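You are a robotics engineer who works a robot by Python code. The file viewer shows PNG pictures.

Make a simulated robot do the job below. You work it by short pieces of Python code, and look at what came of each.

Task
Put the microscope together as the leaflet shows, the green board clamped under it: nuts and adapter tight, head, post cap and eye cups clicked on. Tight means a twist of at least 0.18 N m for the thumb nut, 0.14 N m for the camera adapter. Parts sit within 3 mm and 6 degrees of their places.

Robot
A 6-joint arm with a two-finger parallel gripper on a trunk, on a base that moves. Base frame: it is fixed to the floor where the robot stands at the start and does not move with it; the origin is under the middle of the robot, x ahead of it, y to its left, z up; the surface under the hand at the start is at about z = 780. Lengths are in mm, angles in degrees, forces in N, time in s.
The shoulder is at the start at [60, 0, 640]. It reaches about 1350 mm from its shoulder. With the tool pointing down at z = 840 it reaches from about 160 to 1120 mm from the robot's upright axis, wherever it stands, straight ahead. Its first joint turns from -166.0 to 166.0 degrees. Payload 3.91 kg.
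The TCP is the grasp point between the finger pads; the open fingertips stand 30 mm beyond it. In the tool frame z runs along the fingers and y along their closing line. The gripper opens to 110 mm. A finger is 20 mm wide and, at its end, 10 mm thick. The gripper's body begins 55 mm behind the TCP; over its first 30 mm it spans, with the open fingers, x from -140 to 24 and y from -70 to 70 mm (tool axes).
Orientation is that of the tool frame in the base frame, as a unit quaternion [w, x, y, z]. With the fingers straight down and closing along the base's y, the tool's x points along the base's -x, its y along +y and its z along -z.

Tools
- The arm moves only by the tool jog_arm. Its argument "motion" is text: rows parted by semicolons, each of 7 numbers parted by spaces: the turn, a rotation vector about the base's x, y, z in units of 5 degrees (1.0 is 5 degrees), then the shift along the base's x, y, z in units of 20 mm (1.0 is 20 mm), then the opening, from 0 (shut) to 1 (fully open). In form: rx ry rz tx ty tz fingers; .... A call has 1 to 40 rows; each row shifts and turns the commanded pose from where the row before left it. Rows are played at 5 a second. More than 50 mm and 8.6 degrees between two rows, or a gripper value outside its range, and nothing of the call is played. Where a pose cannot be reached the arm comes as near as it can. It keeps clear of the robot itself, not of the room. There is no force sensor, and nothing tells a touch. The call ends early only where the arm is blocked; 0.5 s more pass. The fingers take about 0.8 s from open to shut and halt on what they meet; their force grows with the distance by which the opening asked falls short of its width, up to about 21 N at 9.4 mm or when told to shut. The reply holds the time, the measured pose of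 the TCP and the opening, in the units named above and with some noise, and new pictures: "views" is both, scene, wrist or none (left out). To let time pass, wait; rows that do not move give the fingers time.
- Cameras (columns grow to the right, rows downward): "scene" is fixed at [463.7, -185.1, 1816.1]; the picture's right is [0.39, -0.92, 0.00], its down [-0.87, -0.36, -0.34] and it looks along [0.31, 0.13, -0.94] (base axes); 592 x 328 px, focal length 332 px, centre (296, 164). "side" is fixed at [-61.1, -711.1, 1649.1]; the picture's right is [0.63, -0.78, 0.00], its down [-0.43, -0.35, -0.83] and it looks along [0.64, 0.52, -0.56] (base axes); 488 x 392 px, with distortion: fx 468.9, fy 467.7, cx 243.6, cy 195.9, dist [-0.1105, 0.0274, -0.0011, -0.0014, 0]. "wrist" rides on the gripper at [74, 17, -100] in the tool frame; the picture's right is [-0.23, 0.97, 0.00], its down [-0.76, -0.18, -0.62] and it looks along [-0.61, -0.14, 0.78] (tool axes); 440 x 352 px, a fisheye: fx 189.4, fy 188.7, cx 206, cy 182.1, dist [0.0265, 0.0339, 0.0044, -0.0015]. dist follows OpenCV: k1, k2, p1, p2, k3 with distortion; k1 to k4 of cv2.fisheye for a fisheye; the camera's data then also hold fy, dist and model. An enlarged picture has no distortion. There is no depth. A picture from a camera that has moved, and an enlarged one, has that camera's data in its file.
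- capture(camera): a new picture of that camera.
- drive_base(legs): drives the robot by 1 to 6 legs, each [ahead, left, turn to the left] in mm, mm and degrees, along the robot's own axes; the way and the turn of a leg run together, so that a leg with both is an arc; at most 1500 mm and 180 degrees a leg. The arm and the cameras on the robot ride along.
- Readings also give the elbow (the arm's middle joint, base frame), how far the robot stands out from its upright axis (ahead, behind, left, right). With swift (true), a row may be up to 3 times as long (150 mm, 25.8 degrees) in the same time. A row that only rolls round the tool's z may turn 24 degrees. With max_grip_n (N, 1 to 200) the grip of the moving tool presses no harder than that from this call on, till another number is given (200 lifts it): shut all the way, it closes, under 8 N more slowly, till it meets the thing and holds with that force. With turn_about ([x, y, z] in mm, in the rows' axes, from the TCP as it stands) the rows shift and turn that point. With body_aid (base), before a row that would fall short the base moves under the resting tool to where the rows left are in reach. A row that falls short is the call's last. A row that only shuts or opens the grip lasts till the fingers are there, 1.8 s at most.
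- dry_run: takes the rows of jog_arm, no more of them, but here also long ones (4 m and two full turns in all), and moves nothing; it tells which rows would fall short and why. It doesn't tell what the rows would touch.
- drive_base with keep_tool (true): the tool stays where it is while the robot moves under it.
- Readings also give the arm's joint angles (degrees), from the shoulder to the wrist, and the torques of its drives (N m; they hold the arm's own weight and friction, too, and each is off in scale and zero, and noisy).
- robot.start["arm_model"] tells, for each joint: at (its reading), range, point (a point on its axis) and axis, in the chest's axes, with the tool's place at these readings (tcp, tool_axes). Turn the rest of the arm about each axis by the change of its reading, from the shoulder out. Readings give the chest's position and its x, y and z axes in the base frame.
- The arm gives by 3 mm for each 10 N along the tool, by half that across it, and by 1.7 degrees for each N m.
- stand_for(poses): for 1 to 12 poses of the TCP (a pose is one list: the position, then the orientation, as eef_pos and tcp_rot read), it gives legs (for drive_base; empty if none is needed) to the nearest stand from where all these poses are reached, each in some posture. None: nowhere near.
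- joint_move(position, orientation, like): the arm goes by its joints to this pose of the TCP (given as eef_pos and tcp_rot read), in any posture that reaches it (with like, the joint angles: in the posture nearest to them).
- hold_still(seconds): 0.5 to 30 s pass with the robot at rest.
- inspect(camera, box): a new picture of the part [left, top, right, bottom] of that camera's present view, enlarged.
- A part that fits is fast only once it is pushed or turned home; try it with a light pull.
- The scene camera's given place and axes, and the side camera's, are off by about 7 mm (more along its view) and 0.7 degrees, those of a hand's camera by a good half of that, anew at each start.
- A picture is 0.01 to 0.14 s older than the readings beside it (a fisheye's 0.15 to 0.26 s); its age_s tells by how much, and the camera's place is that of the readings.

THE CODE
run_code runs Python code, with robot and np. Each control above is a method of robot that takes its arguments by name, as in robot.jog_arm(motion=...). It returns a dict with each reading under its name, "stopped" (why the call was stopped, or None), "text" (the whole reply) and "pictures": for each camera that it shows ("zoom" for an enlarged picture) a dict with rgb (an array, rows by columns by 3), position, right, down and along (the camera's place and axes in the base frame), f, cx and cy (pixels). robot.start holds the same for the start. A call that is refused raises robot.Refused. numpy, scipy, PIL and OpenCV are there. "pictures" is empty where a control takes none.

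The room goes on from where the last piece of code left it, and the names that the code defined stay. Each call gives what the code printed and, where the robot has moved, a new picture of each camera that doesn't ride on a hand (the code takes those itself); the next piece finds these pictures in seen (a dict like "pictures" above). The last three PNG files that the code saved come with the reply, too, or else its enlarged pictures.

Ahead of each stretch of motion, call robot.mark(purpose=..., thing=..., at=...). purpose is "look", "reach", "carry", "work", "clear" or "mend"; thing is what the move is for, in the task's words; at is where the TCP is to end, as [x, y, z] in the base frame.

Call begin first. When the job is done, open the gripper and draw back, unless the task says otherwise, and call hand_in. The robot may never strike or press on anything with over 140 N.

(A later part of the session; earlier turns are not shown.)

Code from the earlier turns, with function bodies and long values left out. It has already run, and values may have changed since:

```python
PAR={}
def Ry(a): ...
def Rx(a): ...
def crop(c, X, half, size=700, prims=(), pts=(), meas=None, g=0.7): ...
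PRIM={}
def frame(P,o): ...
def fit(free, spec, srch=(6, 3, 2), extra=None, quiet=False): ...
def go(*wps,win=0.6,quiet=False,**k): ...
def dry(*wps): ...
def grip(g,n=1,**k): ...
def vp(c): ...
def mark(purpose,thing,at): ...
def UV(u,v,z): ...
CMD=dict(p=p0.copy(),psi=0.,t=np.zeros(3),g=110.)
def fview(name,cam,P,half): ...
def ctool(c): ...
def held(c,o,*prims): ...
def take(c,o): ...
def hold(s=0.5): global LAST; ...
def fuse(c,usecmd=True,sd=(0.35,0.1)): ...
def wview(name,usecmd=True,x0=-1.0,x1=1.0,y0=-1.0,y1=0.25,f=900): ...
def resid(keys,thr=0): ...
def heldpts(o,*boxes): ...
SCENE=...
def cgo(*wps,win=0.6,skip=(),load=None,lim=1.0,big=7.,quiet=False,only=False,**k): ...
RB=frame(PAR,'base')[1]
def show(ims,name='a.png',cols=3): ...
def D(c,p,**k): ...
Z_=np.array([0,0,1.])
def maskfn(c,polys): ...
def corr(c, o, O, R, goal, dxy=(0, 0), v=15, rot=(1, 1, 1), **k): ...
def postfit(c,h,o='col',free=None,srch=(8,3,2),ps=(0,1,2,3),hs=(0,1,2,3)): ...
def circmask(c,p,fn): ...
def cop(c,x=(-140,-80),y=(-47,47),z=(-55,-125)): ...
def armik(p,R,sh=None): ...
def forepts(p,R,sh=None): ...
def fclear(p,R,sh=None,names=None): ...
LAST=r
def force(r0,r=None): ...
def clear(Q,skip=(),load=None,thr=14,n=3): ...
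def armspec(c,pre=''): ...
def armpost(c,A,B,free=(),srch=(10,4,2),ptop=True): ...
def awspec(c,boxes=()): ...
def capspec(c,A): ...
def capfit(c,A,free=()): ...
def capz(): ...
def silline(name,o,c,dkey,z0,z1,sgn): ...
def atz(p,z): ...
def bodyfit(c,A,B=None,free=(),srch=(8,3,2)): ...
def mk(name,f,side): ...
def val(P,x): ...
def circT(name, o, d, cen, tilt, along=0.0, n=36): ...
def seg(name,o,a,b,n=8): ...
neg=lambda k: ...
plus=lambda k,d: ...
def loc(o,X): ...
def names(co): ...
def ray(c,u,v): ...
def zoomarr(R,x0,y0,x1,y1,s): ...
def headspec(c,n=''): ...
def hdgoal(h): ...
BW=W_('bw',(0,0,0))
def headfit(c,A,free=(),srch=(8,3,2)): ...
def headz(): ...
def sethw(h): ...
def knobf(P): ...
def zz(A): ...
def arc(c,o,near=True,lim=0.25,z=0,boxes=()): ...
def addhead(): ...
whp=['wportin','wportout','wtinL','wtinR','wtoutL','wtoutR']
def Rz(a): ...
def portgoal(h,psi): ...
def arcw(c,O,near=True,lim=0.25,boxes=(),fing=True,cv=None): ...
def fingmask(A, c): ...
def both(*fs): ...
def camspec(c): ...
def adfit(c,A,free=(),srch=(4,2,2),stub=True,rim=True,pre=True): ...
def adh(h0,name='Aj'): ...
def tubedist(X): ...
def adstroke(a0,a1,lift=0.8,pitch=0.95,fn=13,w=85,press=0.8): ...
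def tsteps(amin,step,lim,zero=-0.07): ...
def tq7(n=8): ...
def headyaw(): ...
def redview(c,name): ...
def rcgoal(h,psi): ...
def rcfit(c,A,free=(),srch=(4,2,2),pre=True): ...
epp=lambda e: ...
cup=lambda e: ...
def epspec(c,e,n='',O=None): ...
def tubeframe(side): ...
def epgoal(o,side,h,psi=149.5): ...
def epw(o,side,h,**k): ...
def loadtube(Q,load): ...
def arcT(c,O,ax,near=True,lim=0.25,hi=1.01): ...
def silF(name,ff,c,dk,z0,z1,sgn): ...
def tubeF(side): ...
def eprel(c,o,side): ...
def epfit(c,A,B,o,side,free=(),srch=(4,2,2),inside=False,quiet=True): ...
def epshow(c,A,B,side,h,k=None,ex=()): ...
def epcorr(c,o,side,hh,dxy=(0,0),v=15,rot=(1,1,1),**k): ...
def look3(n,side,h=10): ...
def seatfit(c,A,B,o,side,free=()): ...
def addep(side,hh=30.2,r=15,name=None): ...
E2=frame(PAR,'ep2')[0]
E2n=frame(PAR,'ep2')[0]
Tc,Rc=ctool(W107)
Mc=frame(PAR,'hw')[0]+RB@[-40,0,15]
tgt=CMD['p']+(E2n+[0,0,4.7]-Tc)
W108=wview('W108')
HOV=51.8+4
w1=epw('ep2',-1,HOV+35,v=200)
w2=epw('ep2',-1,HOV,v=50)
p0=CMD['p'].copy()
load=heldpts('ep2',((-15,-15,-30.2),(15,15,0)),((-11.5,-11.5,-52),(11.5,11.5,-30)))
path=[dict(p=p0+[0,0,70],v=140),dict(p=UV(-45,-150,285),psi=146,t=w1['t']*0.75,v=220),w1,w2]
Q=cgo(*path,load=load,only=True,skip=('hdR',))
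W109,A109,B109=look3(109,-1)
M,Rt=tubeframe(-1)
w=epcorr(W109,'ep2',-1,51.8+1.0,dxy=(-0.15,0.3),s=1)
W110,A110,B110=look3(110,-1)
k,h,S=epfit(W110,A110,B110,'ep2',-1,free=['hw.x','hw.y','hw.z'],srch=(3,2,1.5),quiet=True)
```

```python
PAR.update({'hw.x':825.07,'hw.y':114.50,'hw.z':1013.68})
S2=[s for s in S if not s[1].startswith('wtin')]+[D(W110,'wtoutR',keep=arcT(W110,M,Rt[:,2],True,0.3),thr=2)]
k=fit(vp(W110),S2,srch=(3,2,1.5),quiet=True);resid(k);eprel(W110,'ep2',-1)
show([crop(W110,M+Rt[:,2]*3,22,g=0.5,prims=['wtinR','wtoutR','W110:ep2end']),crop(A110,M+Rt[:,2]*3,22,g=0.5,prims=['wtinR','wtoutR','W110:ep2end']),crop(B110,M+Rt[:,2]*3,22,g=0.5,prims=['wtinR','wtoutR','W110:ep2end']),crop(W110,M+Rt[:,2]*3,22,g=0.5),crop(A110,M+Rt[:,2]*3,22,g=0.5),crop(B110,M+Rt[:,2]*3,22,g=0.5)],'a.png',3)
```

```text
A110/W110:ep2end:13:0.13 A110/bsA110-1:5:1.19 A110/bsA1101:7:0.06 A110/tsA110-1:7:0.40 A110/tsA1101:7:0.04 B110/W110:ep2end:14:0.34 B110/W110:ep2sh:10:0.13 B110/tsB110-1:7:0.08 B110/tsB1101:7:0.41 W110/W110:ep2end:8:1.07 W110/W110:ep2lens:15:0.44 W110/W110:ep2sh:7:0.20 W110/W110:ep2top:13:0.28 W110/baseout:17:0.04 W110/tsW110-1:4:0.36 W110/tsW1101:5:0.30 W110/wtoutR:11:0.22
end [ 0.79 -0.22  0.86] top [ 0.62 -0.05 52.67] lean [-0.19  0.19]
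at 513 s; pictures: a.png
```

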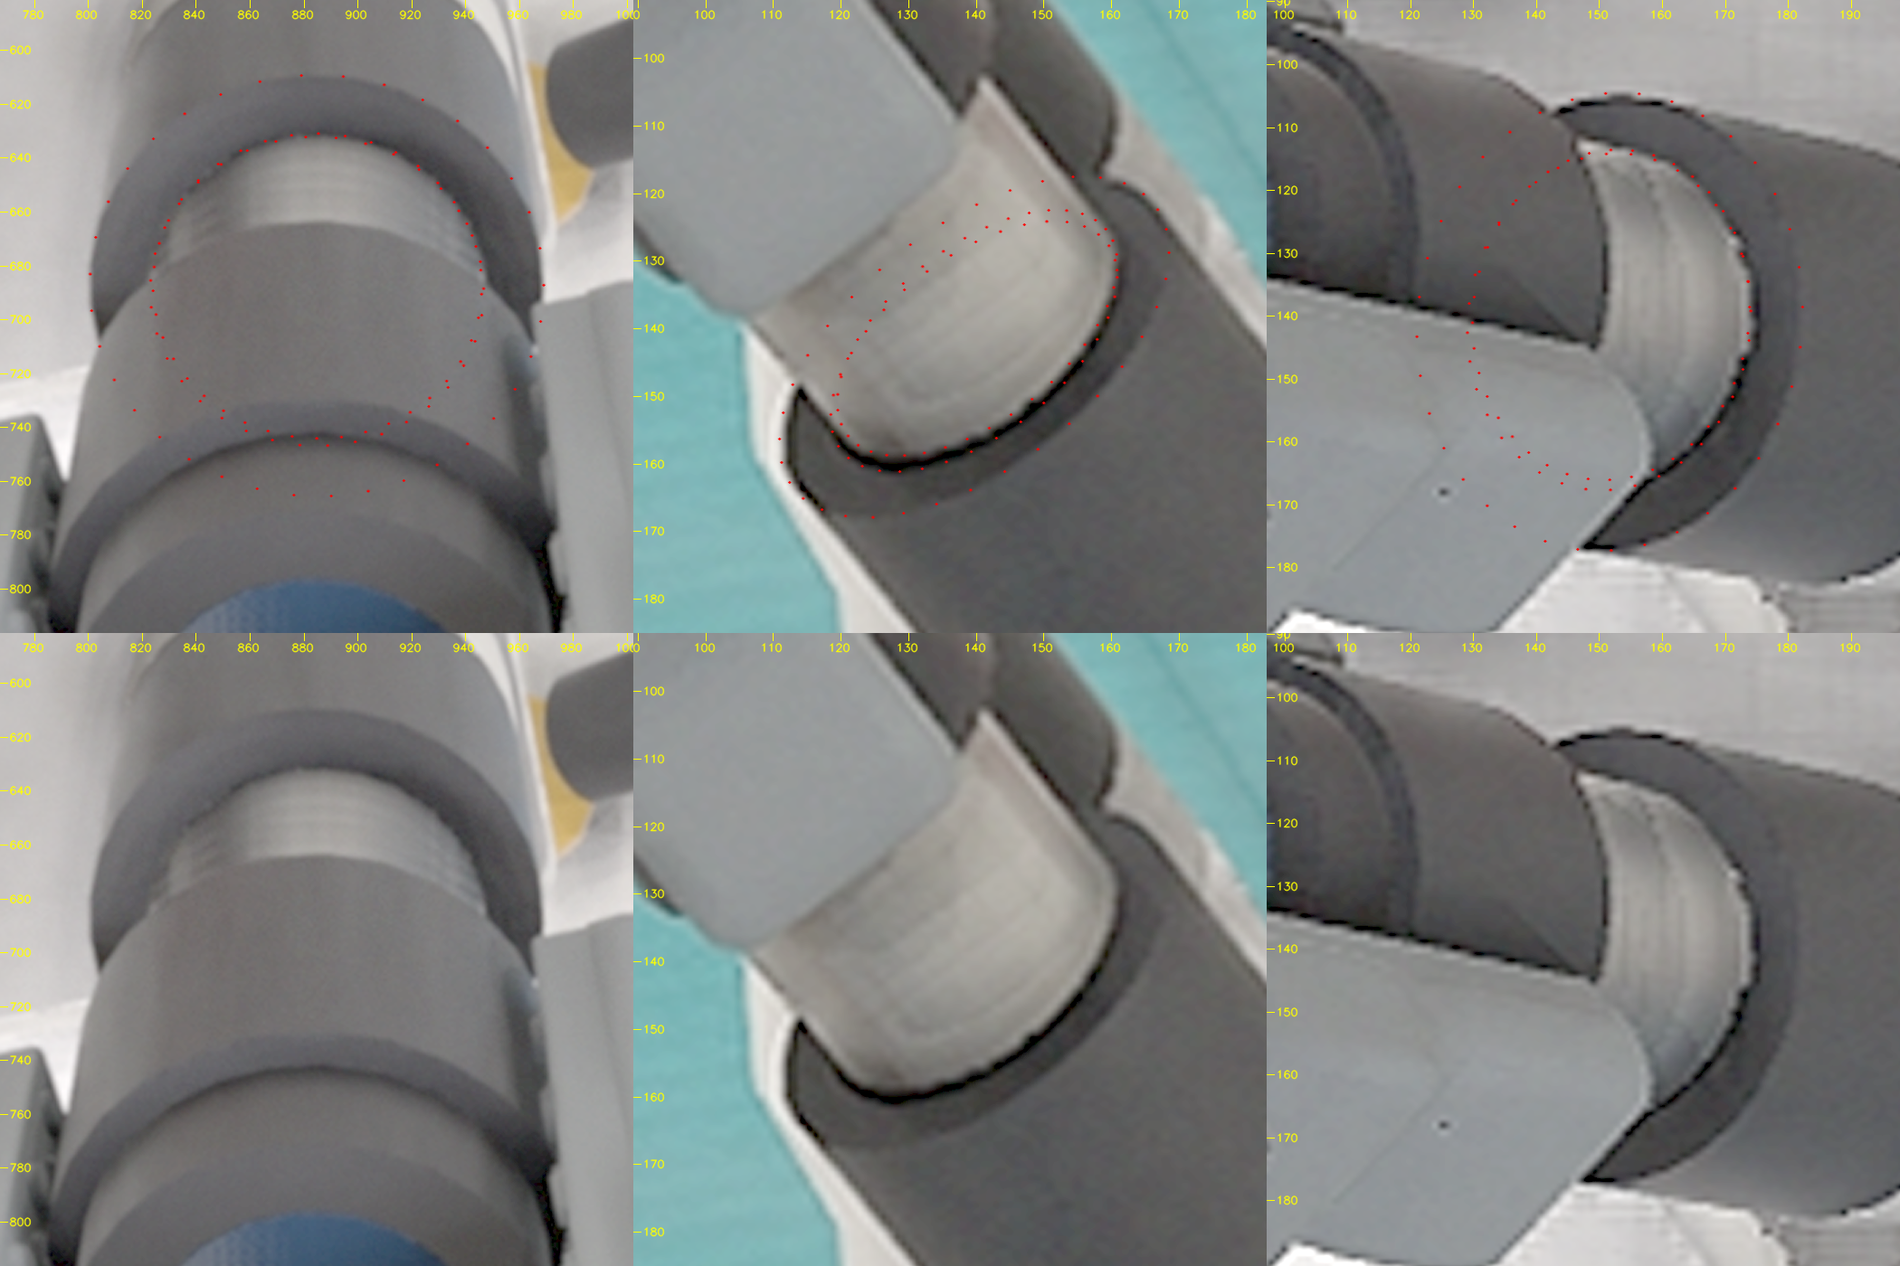

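```python
r0=dict(LAST);M,Rt=tubeframe(-1)
pA=CMD['p']+Rt@np.array([-0.8,0.15,0.0]);pB=CMD['p']+Rt@np.array([-0.8,0.15,-4.2])
go(dict(p=pA,v=4),dict(p=pB,v=7));hold(0.5)
print(force(r0))
W111,A111,B111=look3(111,-1)
k,h,S=epfit(W111,A111,B111,'ep2',-1,srch=(4,2,1.5),inside=True)
epshow(W111,A111,B111,-1,h,k)
```

```text
t=514.3 pos=[736.5, 128.3, 1071.4] psi=149.5 err=[-1.43 -1.18  0.97] rot=[-0.02  0.16 -0.15] gap=28.5 tq=[-1.47, -17.92, -1.26, -18.59, -0.35, -0.16, -0.08] j=[-21.0, -8.3, 0.0, 101.4, -25.2, 68.9, -123.0]
[0.67 1.08]
A111/bsA111-1:3:0.73 A111/bsA1111:7:0.05 A111/tsA111-1:7:0.39 A111/tsA1111:7:0.05 B111/W111:ep2sh:10:0.12 B111/tsB111-1:7:0.04 B111/tsB1111:7:0.43 W111/W111:ep2lens:16:0.37 W111/W111:ep2sh:3:0.26 W111/W111:ep2top:14:0.31 W111/baseout:17:0.02 W111/tsW111-1:6:0.49 W111/tsW1111:3:0.33
(array([-0.43,  0.35,  1.15]), array([-0.08,  0.12, -0.12]))
end [-0.11 -0.15 -2.84] top [-0.3   0.03 48.98] lean [-0.21  0.2 ]
at 515 s; pictures: scene, side, a.png
```

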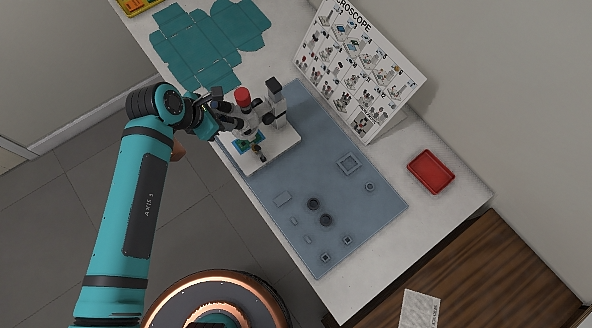

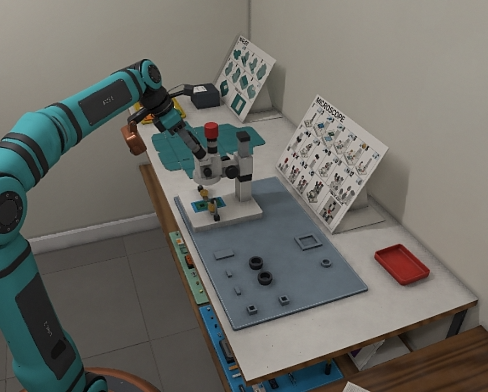

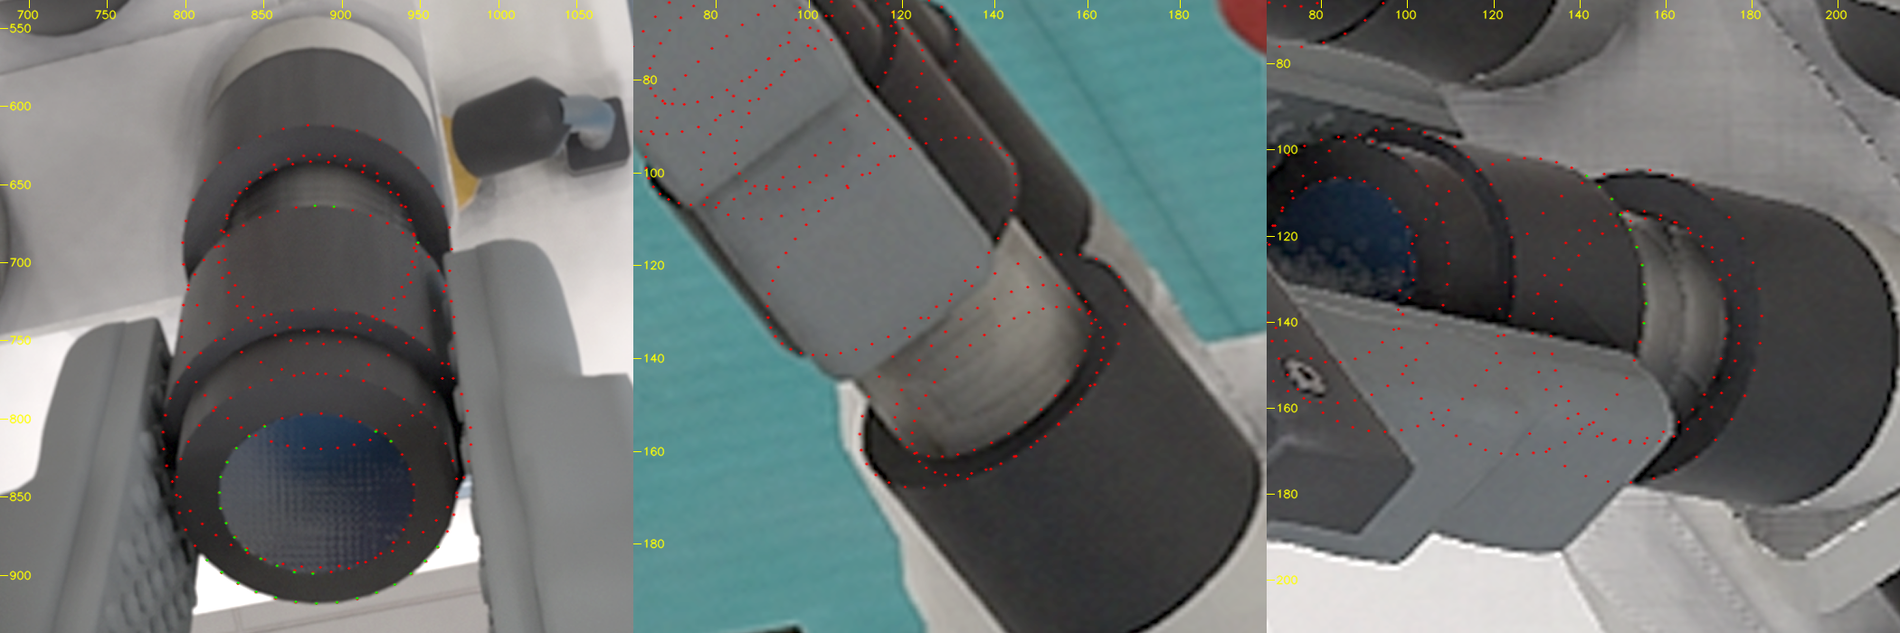

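```python
pC=CMD['p']+Rt@np.array([0.1,0.1,-19.3])
go(dict(p=pC,v=18));hold(0.5)
print(force(r0))
W112,A112,B112=look3(112,-1,20)
print((np.array(LAST['eef_pos'])-M)@Rt, (CMD['p']-M)@Rt)
show([crop(W112,M+Rt[:,2]*10,28,g=0.5),crop(A112,M+Rt[:,2]*8,28,g=0.5),crop(B112,M+Rt[:,2]*8,28,g=0.5)],'a.png',3)
```

```text
t=516.7 pos=[745.5, 124.1, 1055.5] psi=149.5 err=[-1.01 -0.51  1.66] rot=[ 0.06  0.03 -0.11] gap=28.5 tq=[-0.26, -16.6, -1.62, -17.7, -0.45, -0.22, -0.05] j=[-20.1, -7.8, 0.0, 102.5, -25.3, 67.0, -123.0]
[5.38 2.37]
[-0.67 -0.74 34.97] [-1.01  0.07 33.24]
at 517 s; pictures: scene, side, a.png
```

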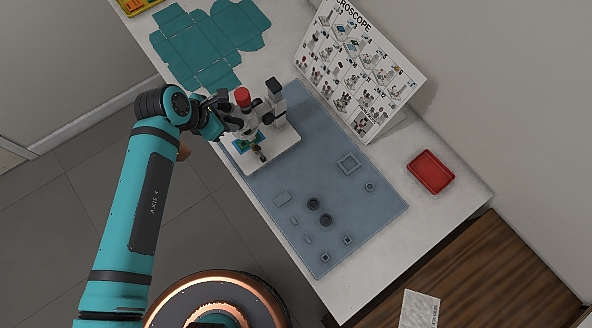

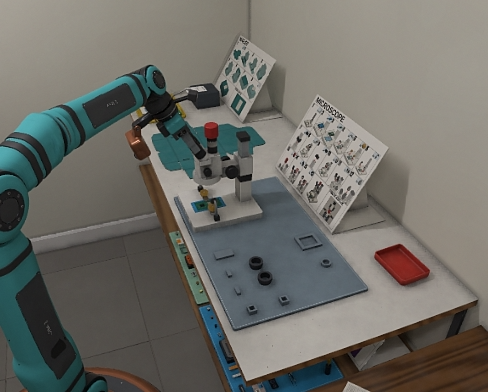

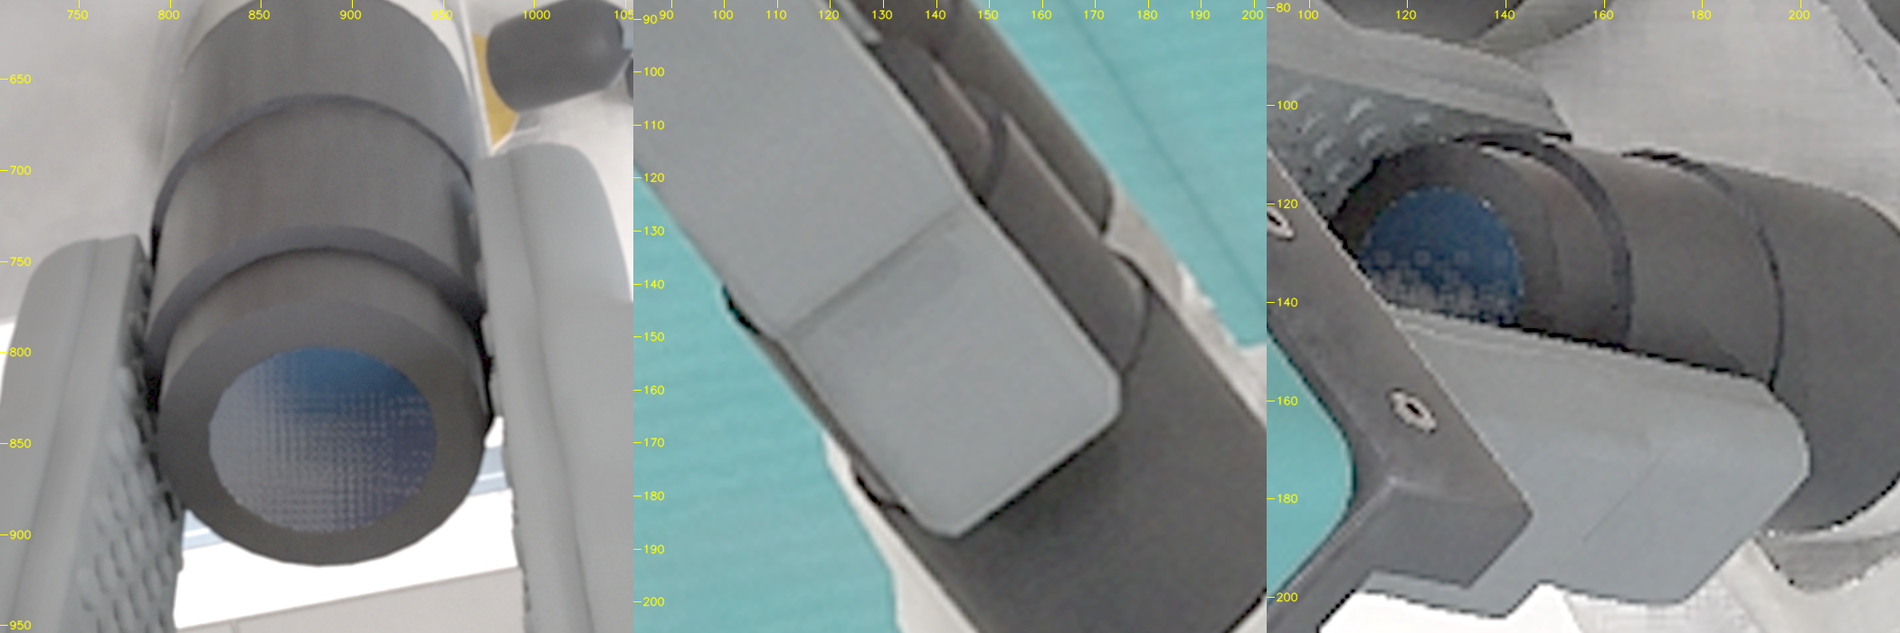

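```python
p0=CMD['p'].copy();t0=CMD['t'].copy();ax=Rt[:,2]
mark('clear','eyepiece',p0+ax*60)
grip(41,2)
addep(-1)
C1=frame(PAR,'cup1')[0]
hov=C1+[-0.4,1.0,30.9+10]
path=[dict(p=p0+ax*62,v=110),dict(p=UV(-65,-150,285),psi=146,t=t0*0.7,g=46,v=220),dict(p=hov+[0,0,70],psi=140,t=np.zeros(3),g=52,v=220),dict(p=hov,v=110)]
Q=cgo(*path,only=True);dry(*path)
mark('reach','eye cup',C1+[0,0,15.9])
cgo(*path)
hold(0.5)
W113=wview('W113');fuse(W113,usecmd=False)
A113=fview('A113','side',BW+40*Z_,(90,90));B113=fview('B113','scene',BW+40*Z_,(90,90))
show([crop(W113,C1+[0,0,-8],40,prims=cup('cup1')),crop(A113,Mc,70,prims=whp+['whblock','whplate']),crop(B113,Mc,70,prims=whp+['whblock','whplate'])],'a.png',3)
```

```text
t=518.0 pos=[746.5, 121.7, 1054.0] psi=149.5 err=[-0.01 -2.91  0.16] rot=[-0.02  0.16 -0.15] gap=41.2 tq=[-0.72, -18.92, -1.17, -18.45, -0.27, -0.14, -0.04] j=[-20.1, -7.7, 0.0, 102.7, -25.3, 66.8, -123.0]
clearance (18 rows): fingers-hdR 4.5@0.3, fingers-epR 5.4@2.7, fingers-epL 12.4@0.3, fingers-cup1 12.7@18.0
forearm (197.5, 'hdR')
every row is in reach
clearance (18 rows): fingers-hdR 4.5@0.3, fingers-epR 5.4@2.7, fingers-epL 12.4@0.3, fingers-cup1 12.7@18.0
forearm (197.5, 'hdR')
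t=522.4 pos=[691.9, -152.1, 845.7] psi=140.0 err=[-0.97 -2.19  0.03] rot=[-0.11  0.04 -0.13] gap=51.6 tq=[-1.4, -22.45, -0.78, -17.37, 0.35, 0.24, -0.01] j=[16.2, -2.2, 0.0, 116.3, -0.1, 66.0, -156.1]
at 523 s; pictures: scene, side, a.png
```

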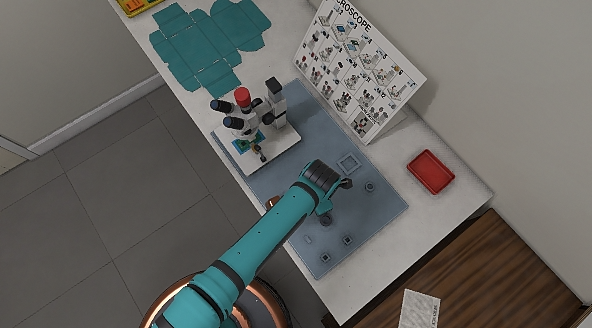

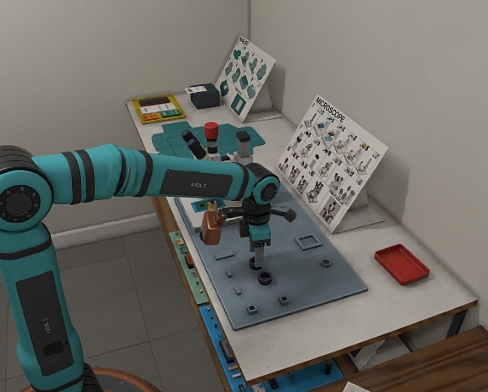

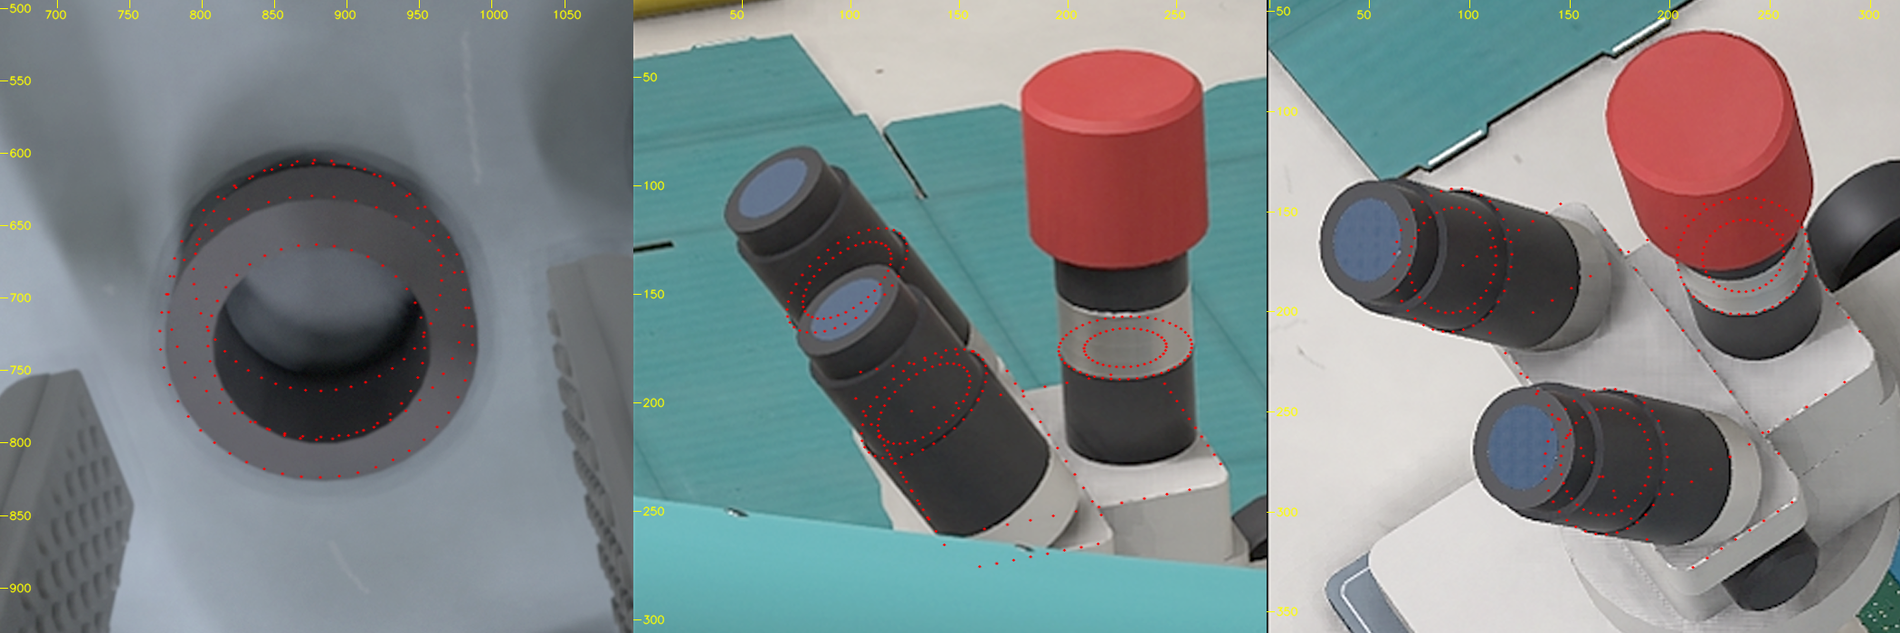

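```python
def cupspec(c,e,n='',O=None):
    O=frame(PAR,e)[0] if O is None else O
    return [D(c,n+e+'in',keep=arcw(c,O,False,0.0,fing=False),thr=4),D(c,n+e+'out',keep=arcw(c,O,False,0.3,fing=False),thr=4),D(c,n+e+'out',keep=arcw(c,O,True,0.5,fing=False),thr=3),
            D(c,n+e+'in',keep=arcw(c,O,True,0.5,fing=False),thr=3)]
k=fit(['cup1.x','cup1.y'],cupspec(W113,'cup1'),srch=(8,3,2));resid(k)
C1n=frame(PAR,'cup1')[0];Tc,Rc=ctool(W113);print(C1n,Tc,Rc.T@(C1n-Tc))
def circF(name,ff,dk,z,n=36):
    th=np.linspace(0,2*np.pi,n,endpoint=False)
    def f(P):
        O,R=ff(P);r=val(P,dk)/2
        X=np.c_[r*np.cos(th),r*np.sin(th),np.full(n,val(P,z))];T=np.c_[-np.sin(th),np.cos(th),0*th]
        return O+X@R.T,T@R.T
    f.side=((th+np.pi/4)//(np.pi/2)).astype(int)%4;PRIM[name]=f;return name
def eF(side):
    s='eL' if side>0 else 'eR';tf=tubeF(side)
    def f(P):
        M,R=tf(P);R2=R@Ry(P[s+'.lx'])@Rx(-P[s+'.ly'])
        return M+R@np.array([P[s+'.dx'],P[s+'.dy'],P[s+'.dz']])+R2[:,2]*30.2,R2
    return f
for s,side in(('eL',1),('eR',-1)):
    for kk in('dx','dy','dz','lx','ly'):PAR[s+'.'+kk]=0.
    circF(s+'lens',eF(side),'ep.l',0.);circF(s+'top',eF(side),'ep.nd',0.);circF(s+'nb',eF(side),'ep.nd','ep.nz');circF(s+'sh0',eF(side),'ep.d','ep.nz');circF(s+'sh',eF(side),'ep.d','ep.sz')
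def mspec(v,side):
    s='eL' if side>0 else 'eR';O,R=eF(side)(PAR);ax=R[:,2]
    return [D(v,s+'lens',thr=3),D(v,s+'top',keep=arcT(v,O,ax,False,0.1),thr=4),D(v,s+'top',keep=arcT(v,O,ax,True,0.4),thr=2),D(v,s+'sh0',keep=arcT(v,O,ax,True,0.4),thr=2)]+\
      [D(v,silF(f'{s}s{v["name"]}{sg}',eF(side),v,'ep.d',-11,-26,sg),thr=6) for sg in(1,-1)]+[D(v,silF(f't{s}{v["name"]}{sg}',tubeF(side),v,'hd.to',-4,-14,sg),thr=6) for sg in(1,-1)]
S=[x for v in(A113,B113) for side in(1,-1) for x in mspec(v,side)]
k=fit([s+'.'+kk for s in('eL','eR') for kk in('dx','dy','dz')]+['ep.nd','ep.d','ep.l'],S,srch=(3,2,1.5));resid(k)
ee=[s+x for s in('eL','eR') for x in('lens','top','sh0','sh')]
show([crop(W113,C1+[0,0,-8],30,prims=cup('cup1')),crop(A113,Mc+RB@[-25,0,15],50,prims=ee,meas=k),crop(B113,Mc+RB@[-25,0,15],55,prims=ee,meas=k)],'a.png',3)
```

```text
cup1.x=692.50(0.03)  cup1.y=-150.99(0.04)
   res W113/cup1in:5:0.16 W113/cup1out:11:0.17 W113/cup1out:11:0.17 W113/cup1in:5:0.16
W113/cup1in:5:0.16 W113/cup1in:5:0.16 W113/cup1out:11:0.17 W113/cup1out:11:0.17
[ 692.5  -150.99  804.77] [ 692.46 -151.91  846.32] [-0.54 -0.82 41.55]
eL.dx=-0.37(0.05)  eL.dy=-0.14(0.09)  eL.dz=-0.28(0.09)  eR.dx=-0.46(0.05)  eR.dy=-0.07(0.09)  eR.dz=-0.07(0.09)  ep.nd=25.99(0.11)  ep.d=29.75(0.08)  ep.l=17.71(0.07)
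   res A113/eLlens:36:0.16 A113/eLtop:14:0.25 A113/eLtop:14:0.25 A113/eLsh0:11:0.16 A113/eLsA1131:7:0.14 A113/eLsA113-1:7:0.62 A113/teLA1131:7:0.07 A113/eRlens:36:0.11 A113/eRtop:14:0.27 A113/eRtop:14:0.27 A113/eRsh0:8:0.18 A113/eRsA1131:6:0.88 A113/eRsA113-1:7:0.60 A113/teRA1131:7:0.04 A113/teRA113-1:7:0.33 B113/eLlens:36:0.18 B113/eLtop:13:0.07 B113/eLtop:13:0.07 B113/eLsh0:11:0.10 B113/eLsB1131:7:0.11 B113/eLsB113-1:7:0.17 B113/teLB1131:7:0.22 B113/teLB113-1:7:0.02 B113/eRlens:36:0.18 B113/eRtop:13:0.10 B113/eRtop:13:0.10 B113/eRsh0:11:0.16 B113/eRsB1131:7:0.04 B113/eRsB113-1:7:0.22 B113/teRB1131:7:0.29 B113/teRB113-1:7:0.02
A113/eLlens:36:0.16 A113/eLsA113-1:7:0.62 A113/eLsA1131:7:0.14 A113/eLsh0:11:0.16 A113/eLtop:14:0.25 A113/eLtop:14:0.25 A113/eRlens:36:0.11 A113/eRsA113-1:7:0.60 A113/eRsA1131:6:0.88 A113/eRsh0:8:0.18 A113/eRtop:14:0.27 A113/eRtop:14:0.27 A113/teLA1131:7:0.07 A113/teRA113-1:7:0.33 A113/teRA1131:7:0.04 B113/eLlens:36:0.18 B113/eLsB113-1:7:0.17 B113/eLsB1131:7:0.11 B113/eLsh0:11:0.10 B113/eLtop:13:0.07 B113/eLtop:13:0.07 B113/eRlens:36:0.18 B113/eRsB113-1:7:0.22 B113/eRsB1131:7:0.04 B113/eRsh0:11:0.16 B113/eRtop:13:0.10 B113/eRtop:13:0.10 B113/teLB113-1:7:0.02 B113/teLB1131:7:0.22 B113/teRB113-1:7:0.02 B113/teRB1131:7:0.29
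at 523 s; pictures: a.png
```

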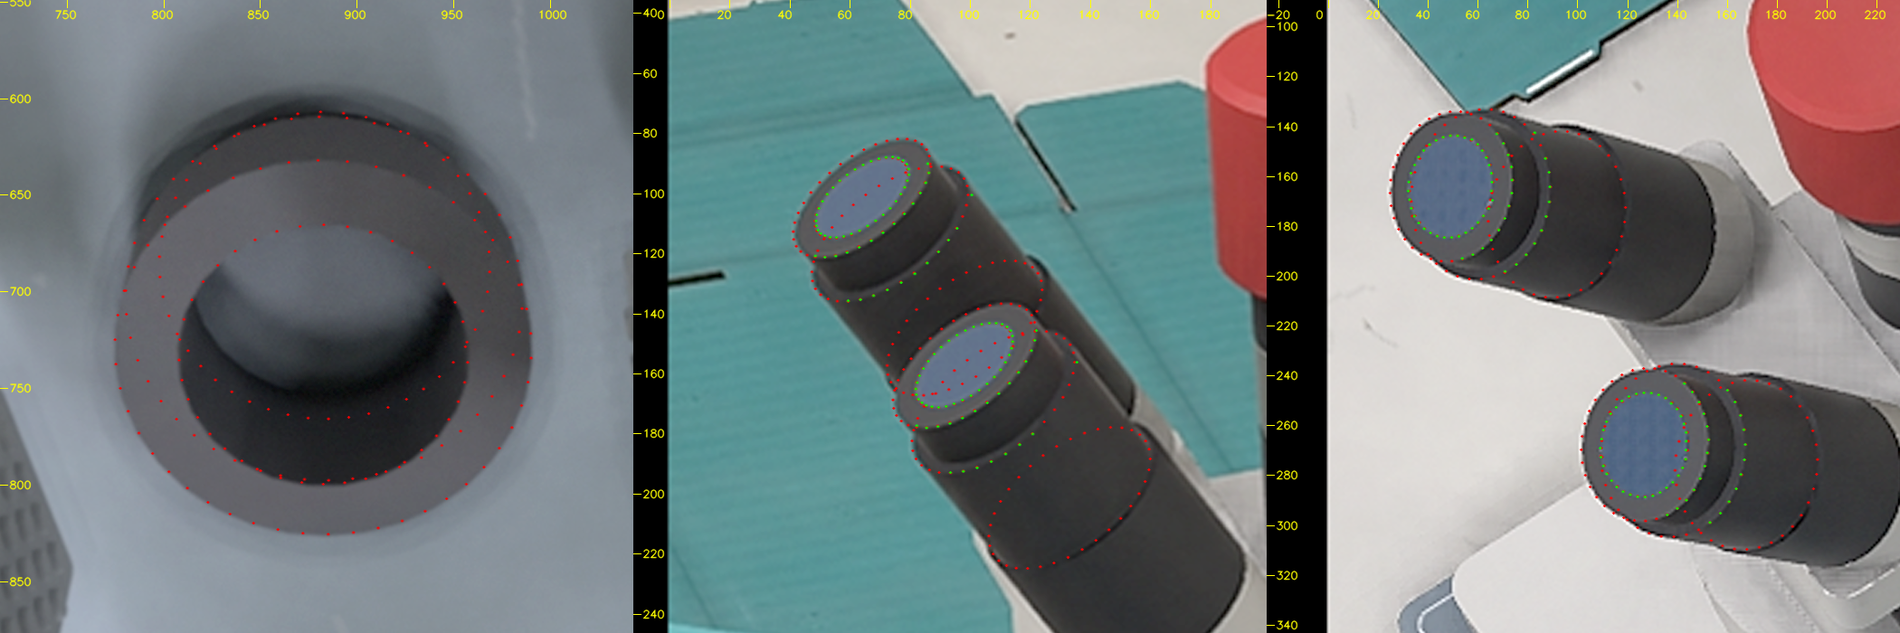

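```python
tgt=CMD['p']+(C1n+[0,0,16.2]-Tc)
cgo(dict(p=atz(tgt,tgt[2]+14),g=48,v=50),dict(p=tgt,v=50),skip=('cup1',))
grip(0,2)
hold(0.5)
W114=wview('W114');fuse(W114,usecmd=False)
def cupspec2(c,e,n='',O=None,ax=Z_):
    O=frame(PAR,e)[0] if O is None else O
    return [D(c,n+e+'in',keep=arcT(c,O,ax,False,0.0),thr=3),D(c,n+e+'out',keep=arcT(c,O,ax,False,0.6),thr=4),D(c,n+e+'mid',keep=arcT(c,O,ax,True,0.6),thr=3)]
k=fit(['cup1.x','cup1.y','cup1.z'],cupspec2(W114,'cup1')+[D(W114,'cup1out',keep=arcw(W114,C1n,True,0.6,fing=False),thr=2),D(W114,'cup1in',keep=arcw(W114,C1n,True,0.3,fing=False),thr=2)],srch=(6,3,2));resid(k)
Tc,Rc=ctool(W114);print(Rc.T@(frame(PAR,'cup1')[0]-Tc),Tc)
show([crop(W114,C1+[0,0,-8],30,prims=cup('cup1'),meas=k),crop(W114,C1+[0,0,-8],30,g=0.5)],'a.png',2)
```

```text
clearance (6 rows): fingers-mat 4.8@6.0, fingers-cup2 9.3@2.7
forearm (203.4, 'cup2')
t=524.4 pos=[692.6, -150.7, 821.2] psi=140.0 err=[-0.3  -1.71  0.89] rot=[-0.03  0.25 -0.13] gap=48.6 tq=[-0.36, -23.33, -1.2, -16.65, 0.36, 0.3, -0.08] j=[16.0, -1.4, 0.0, 118.1, -0.1, 63.3, -155.9]
t=525.1 pos=[692.4, -150.4, 820.2] psi=140.0 err=[-0.5  -1.41 -0.11] rot=[-0.14  0.29 -0.24] gap=36.5 tq=[-0.94, -23.99, -1.08, -17.2, 0.26, 0.28, -0.06] j=[16.0, -1.4, 0.0, 118.2, -0.1, 63.4, -155.9]
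cup1.x=692.95(0.10)  cup1.y=-151.03(0.13)  cup1.z=804.93(0.35)
   res W114/cup1in:16:0.15 W114/cup1out:11:0.21 W114/cup1mid:15:0.32 W114/cup1out:11:0.21 W114/cup1in:16:0.15
W114/cup1in:16:0.15 W114/cup1in:16:0.15 W114/cup1mid:15:0.32 W114/cup1out:11:0.21 W114/cup1out:11:0.21
[ 0.7  -0.08 16.23] [ 692.45 -150.64  821.16]
at 526 s; pictures: scene, side, a.png
```

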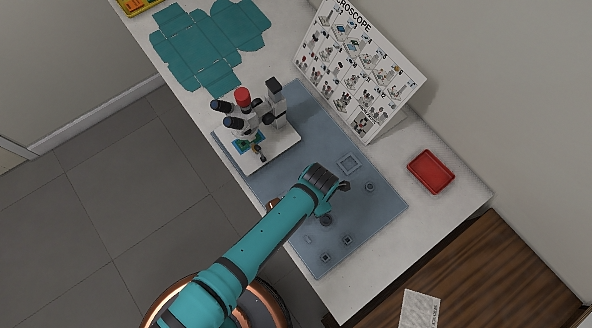

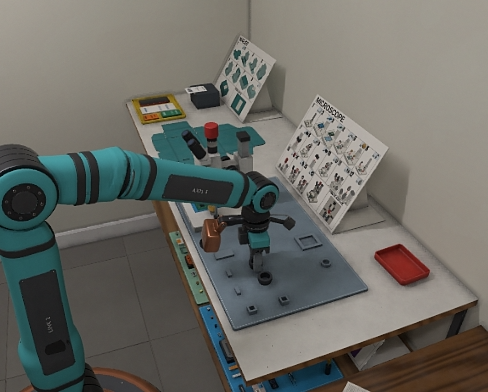

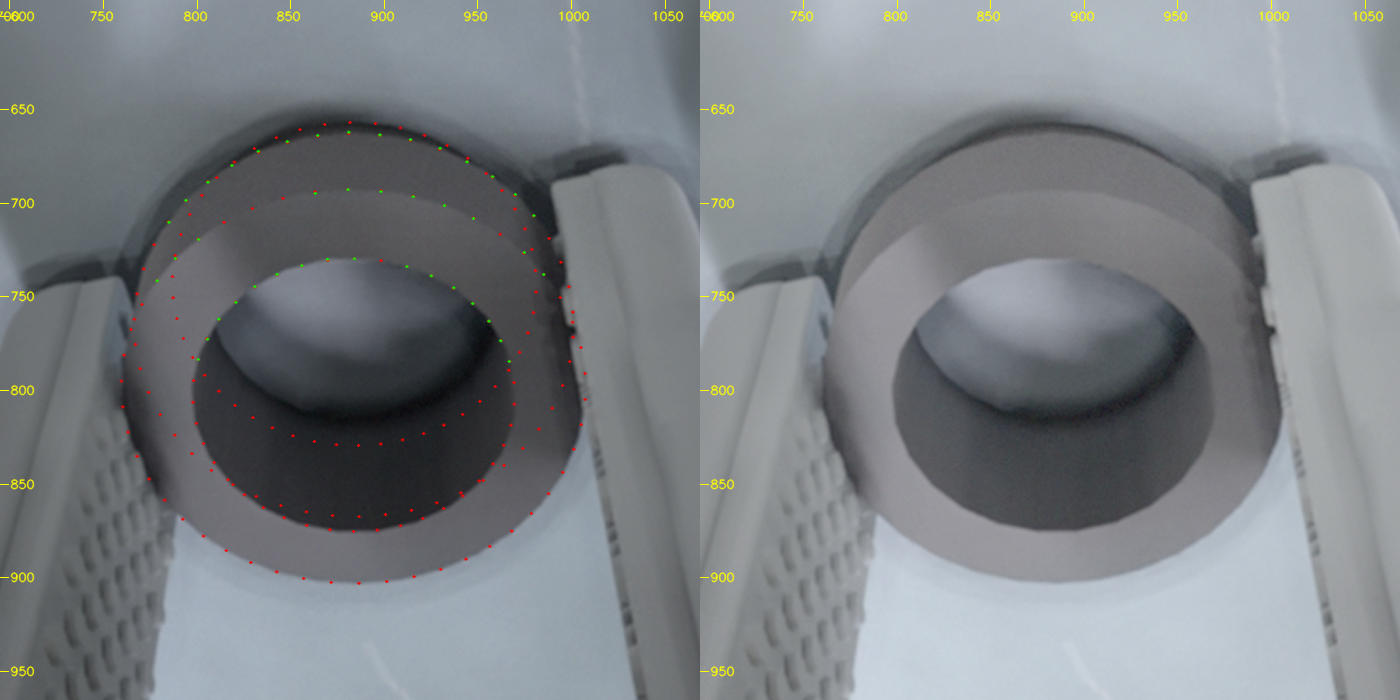

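```python
take(W114,'cup1');print({k:round(float(v),2) for k,v in PAR.items() if k.startswith('cup1H')})
SCENE.pop('cup1',None)
M,Rt=tubeframe(1)
w1=epw('cup1',1,52+32,v=200);w2=epw('cup1',1,52,v=50)
for w in(w1,w2): w['p']=w['p']+Rt@np.array([-0.4-0.2,-0.7,-0.8])
p0=CMD['p'].copy()
load=heldpts('cup1',((-19,-19,-10),(19,19,0)),((-16.4,-16.4,-18),(16.4,16.4,-10)))
path=[dict(p=p0+[0,0,70],v=140),dict(p=UV(-75,-125,305),psi=146,t=w1['t']*0.75,v=220),w1,w2]
Q=cgo(*path,load=load,only=True);dry(*path)
```

```text
{'cup1H.x': -0.7, 'cup1H.y': -0.08, 'cup1H.z': -16.23, 'cup1H.a': -139.91, 'cup1H.p': -0.34, 'cup1H.r': 0.02}
clearance (20 rows): load-mat 2.1@0.3, load-epL 5.0@20.0, fingers-mat 6.5@0.3, fingers-epL 9.2@20.0
forearm (201.9, 'hdR')
every row is in reach
at 526 s; pictures: scene, side
```

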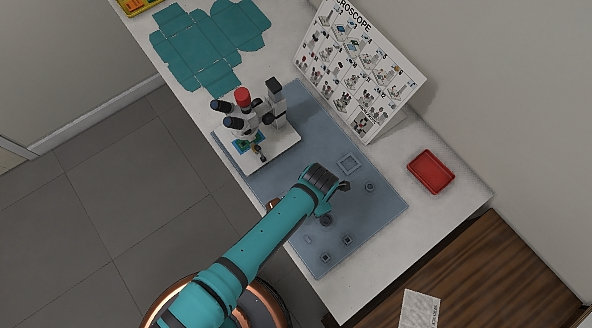

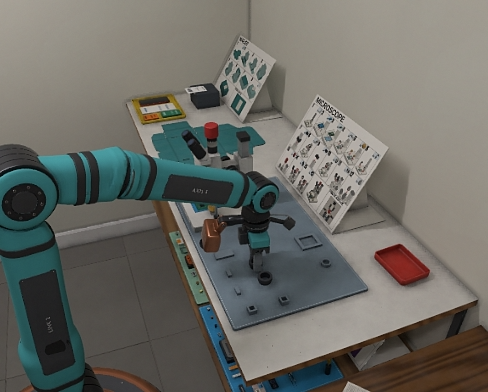

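```python
mark('carry','eye cup',epw('cup1',1,39.8)['p'])
cgo(*path,load=load)
hold(0.6)
W115,A115,B115=look3(115,1,35)
fuse(W115,usecmd=False,sd=(1.5,0.12));h=held(W115,'cup1',*cup('cup1'))
def cupshow(c,A,B,side,h,k=None,hh=35,raw=True,half=30):
    M,Rt=tubeframe(side);s='eL' if side>0 else 'eR';pr=list(h)+[s+x for x in('lens','top','sh0','sh')]
    ims=[crop(v,M+Rt[:,2]*hh,half,prims=pr,meas=k,g=0.55) for v in(c,A,B)]
    if raw: ims+=[crop(v,M+Rt[:,2]*hh,half,g=0.55) for v in(c,A,B)]
    show(ims,'a.png',3)
cupshow(W115,A115,B115,1,h)
```

```text
clearance (20 rows): load-mat 2.1@0.3, load-epL 5.0@20.0, fingers-mat 6.5@0.3, fingers-epL 9.2@20.0
forearm (201.9, 'hdR')
t=530.7 pos=[762.2, 187.2, 1084.5] psi=149.4 err=[-0.09  0.25  0.44] rot=[-0.15 -0.   -0.19] gap=36.5 tq=[-0.44, -23.35, -1.38, -18.23, -0.25, -0.25, -0.15] j=[-25.6, -3.9, 0.0, 95.8, -26.2, 72.0, -119.0]
at 531 s; pictures: scene, side, a.png
```

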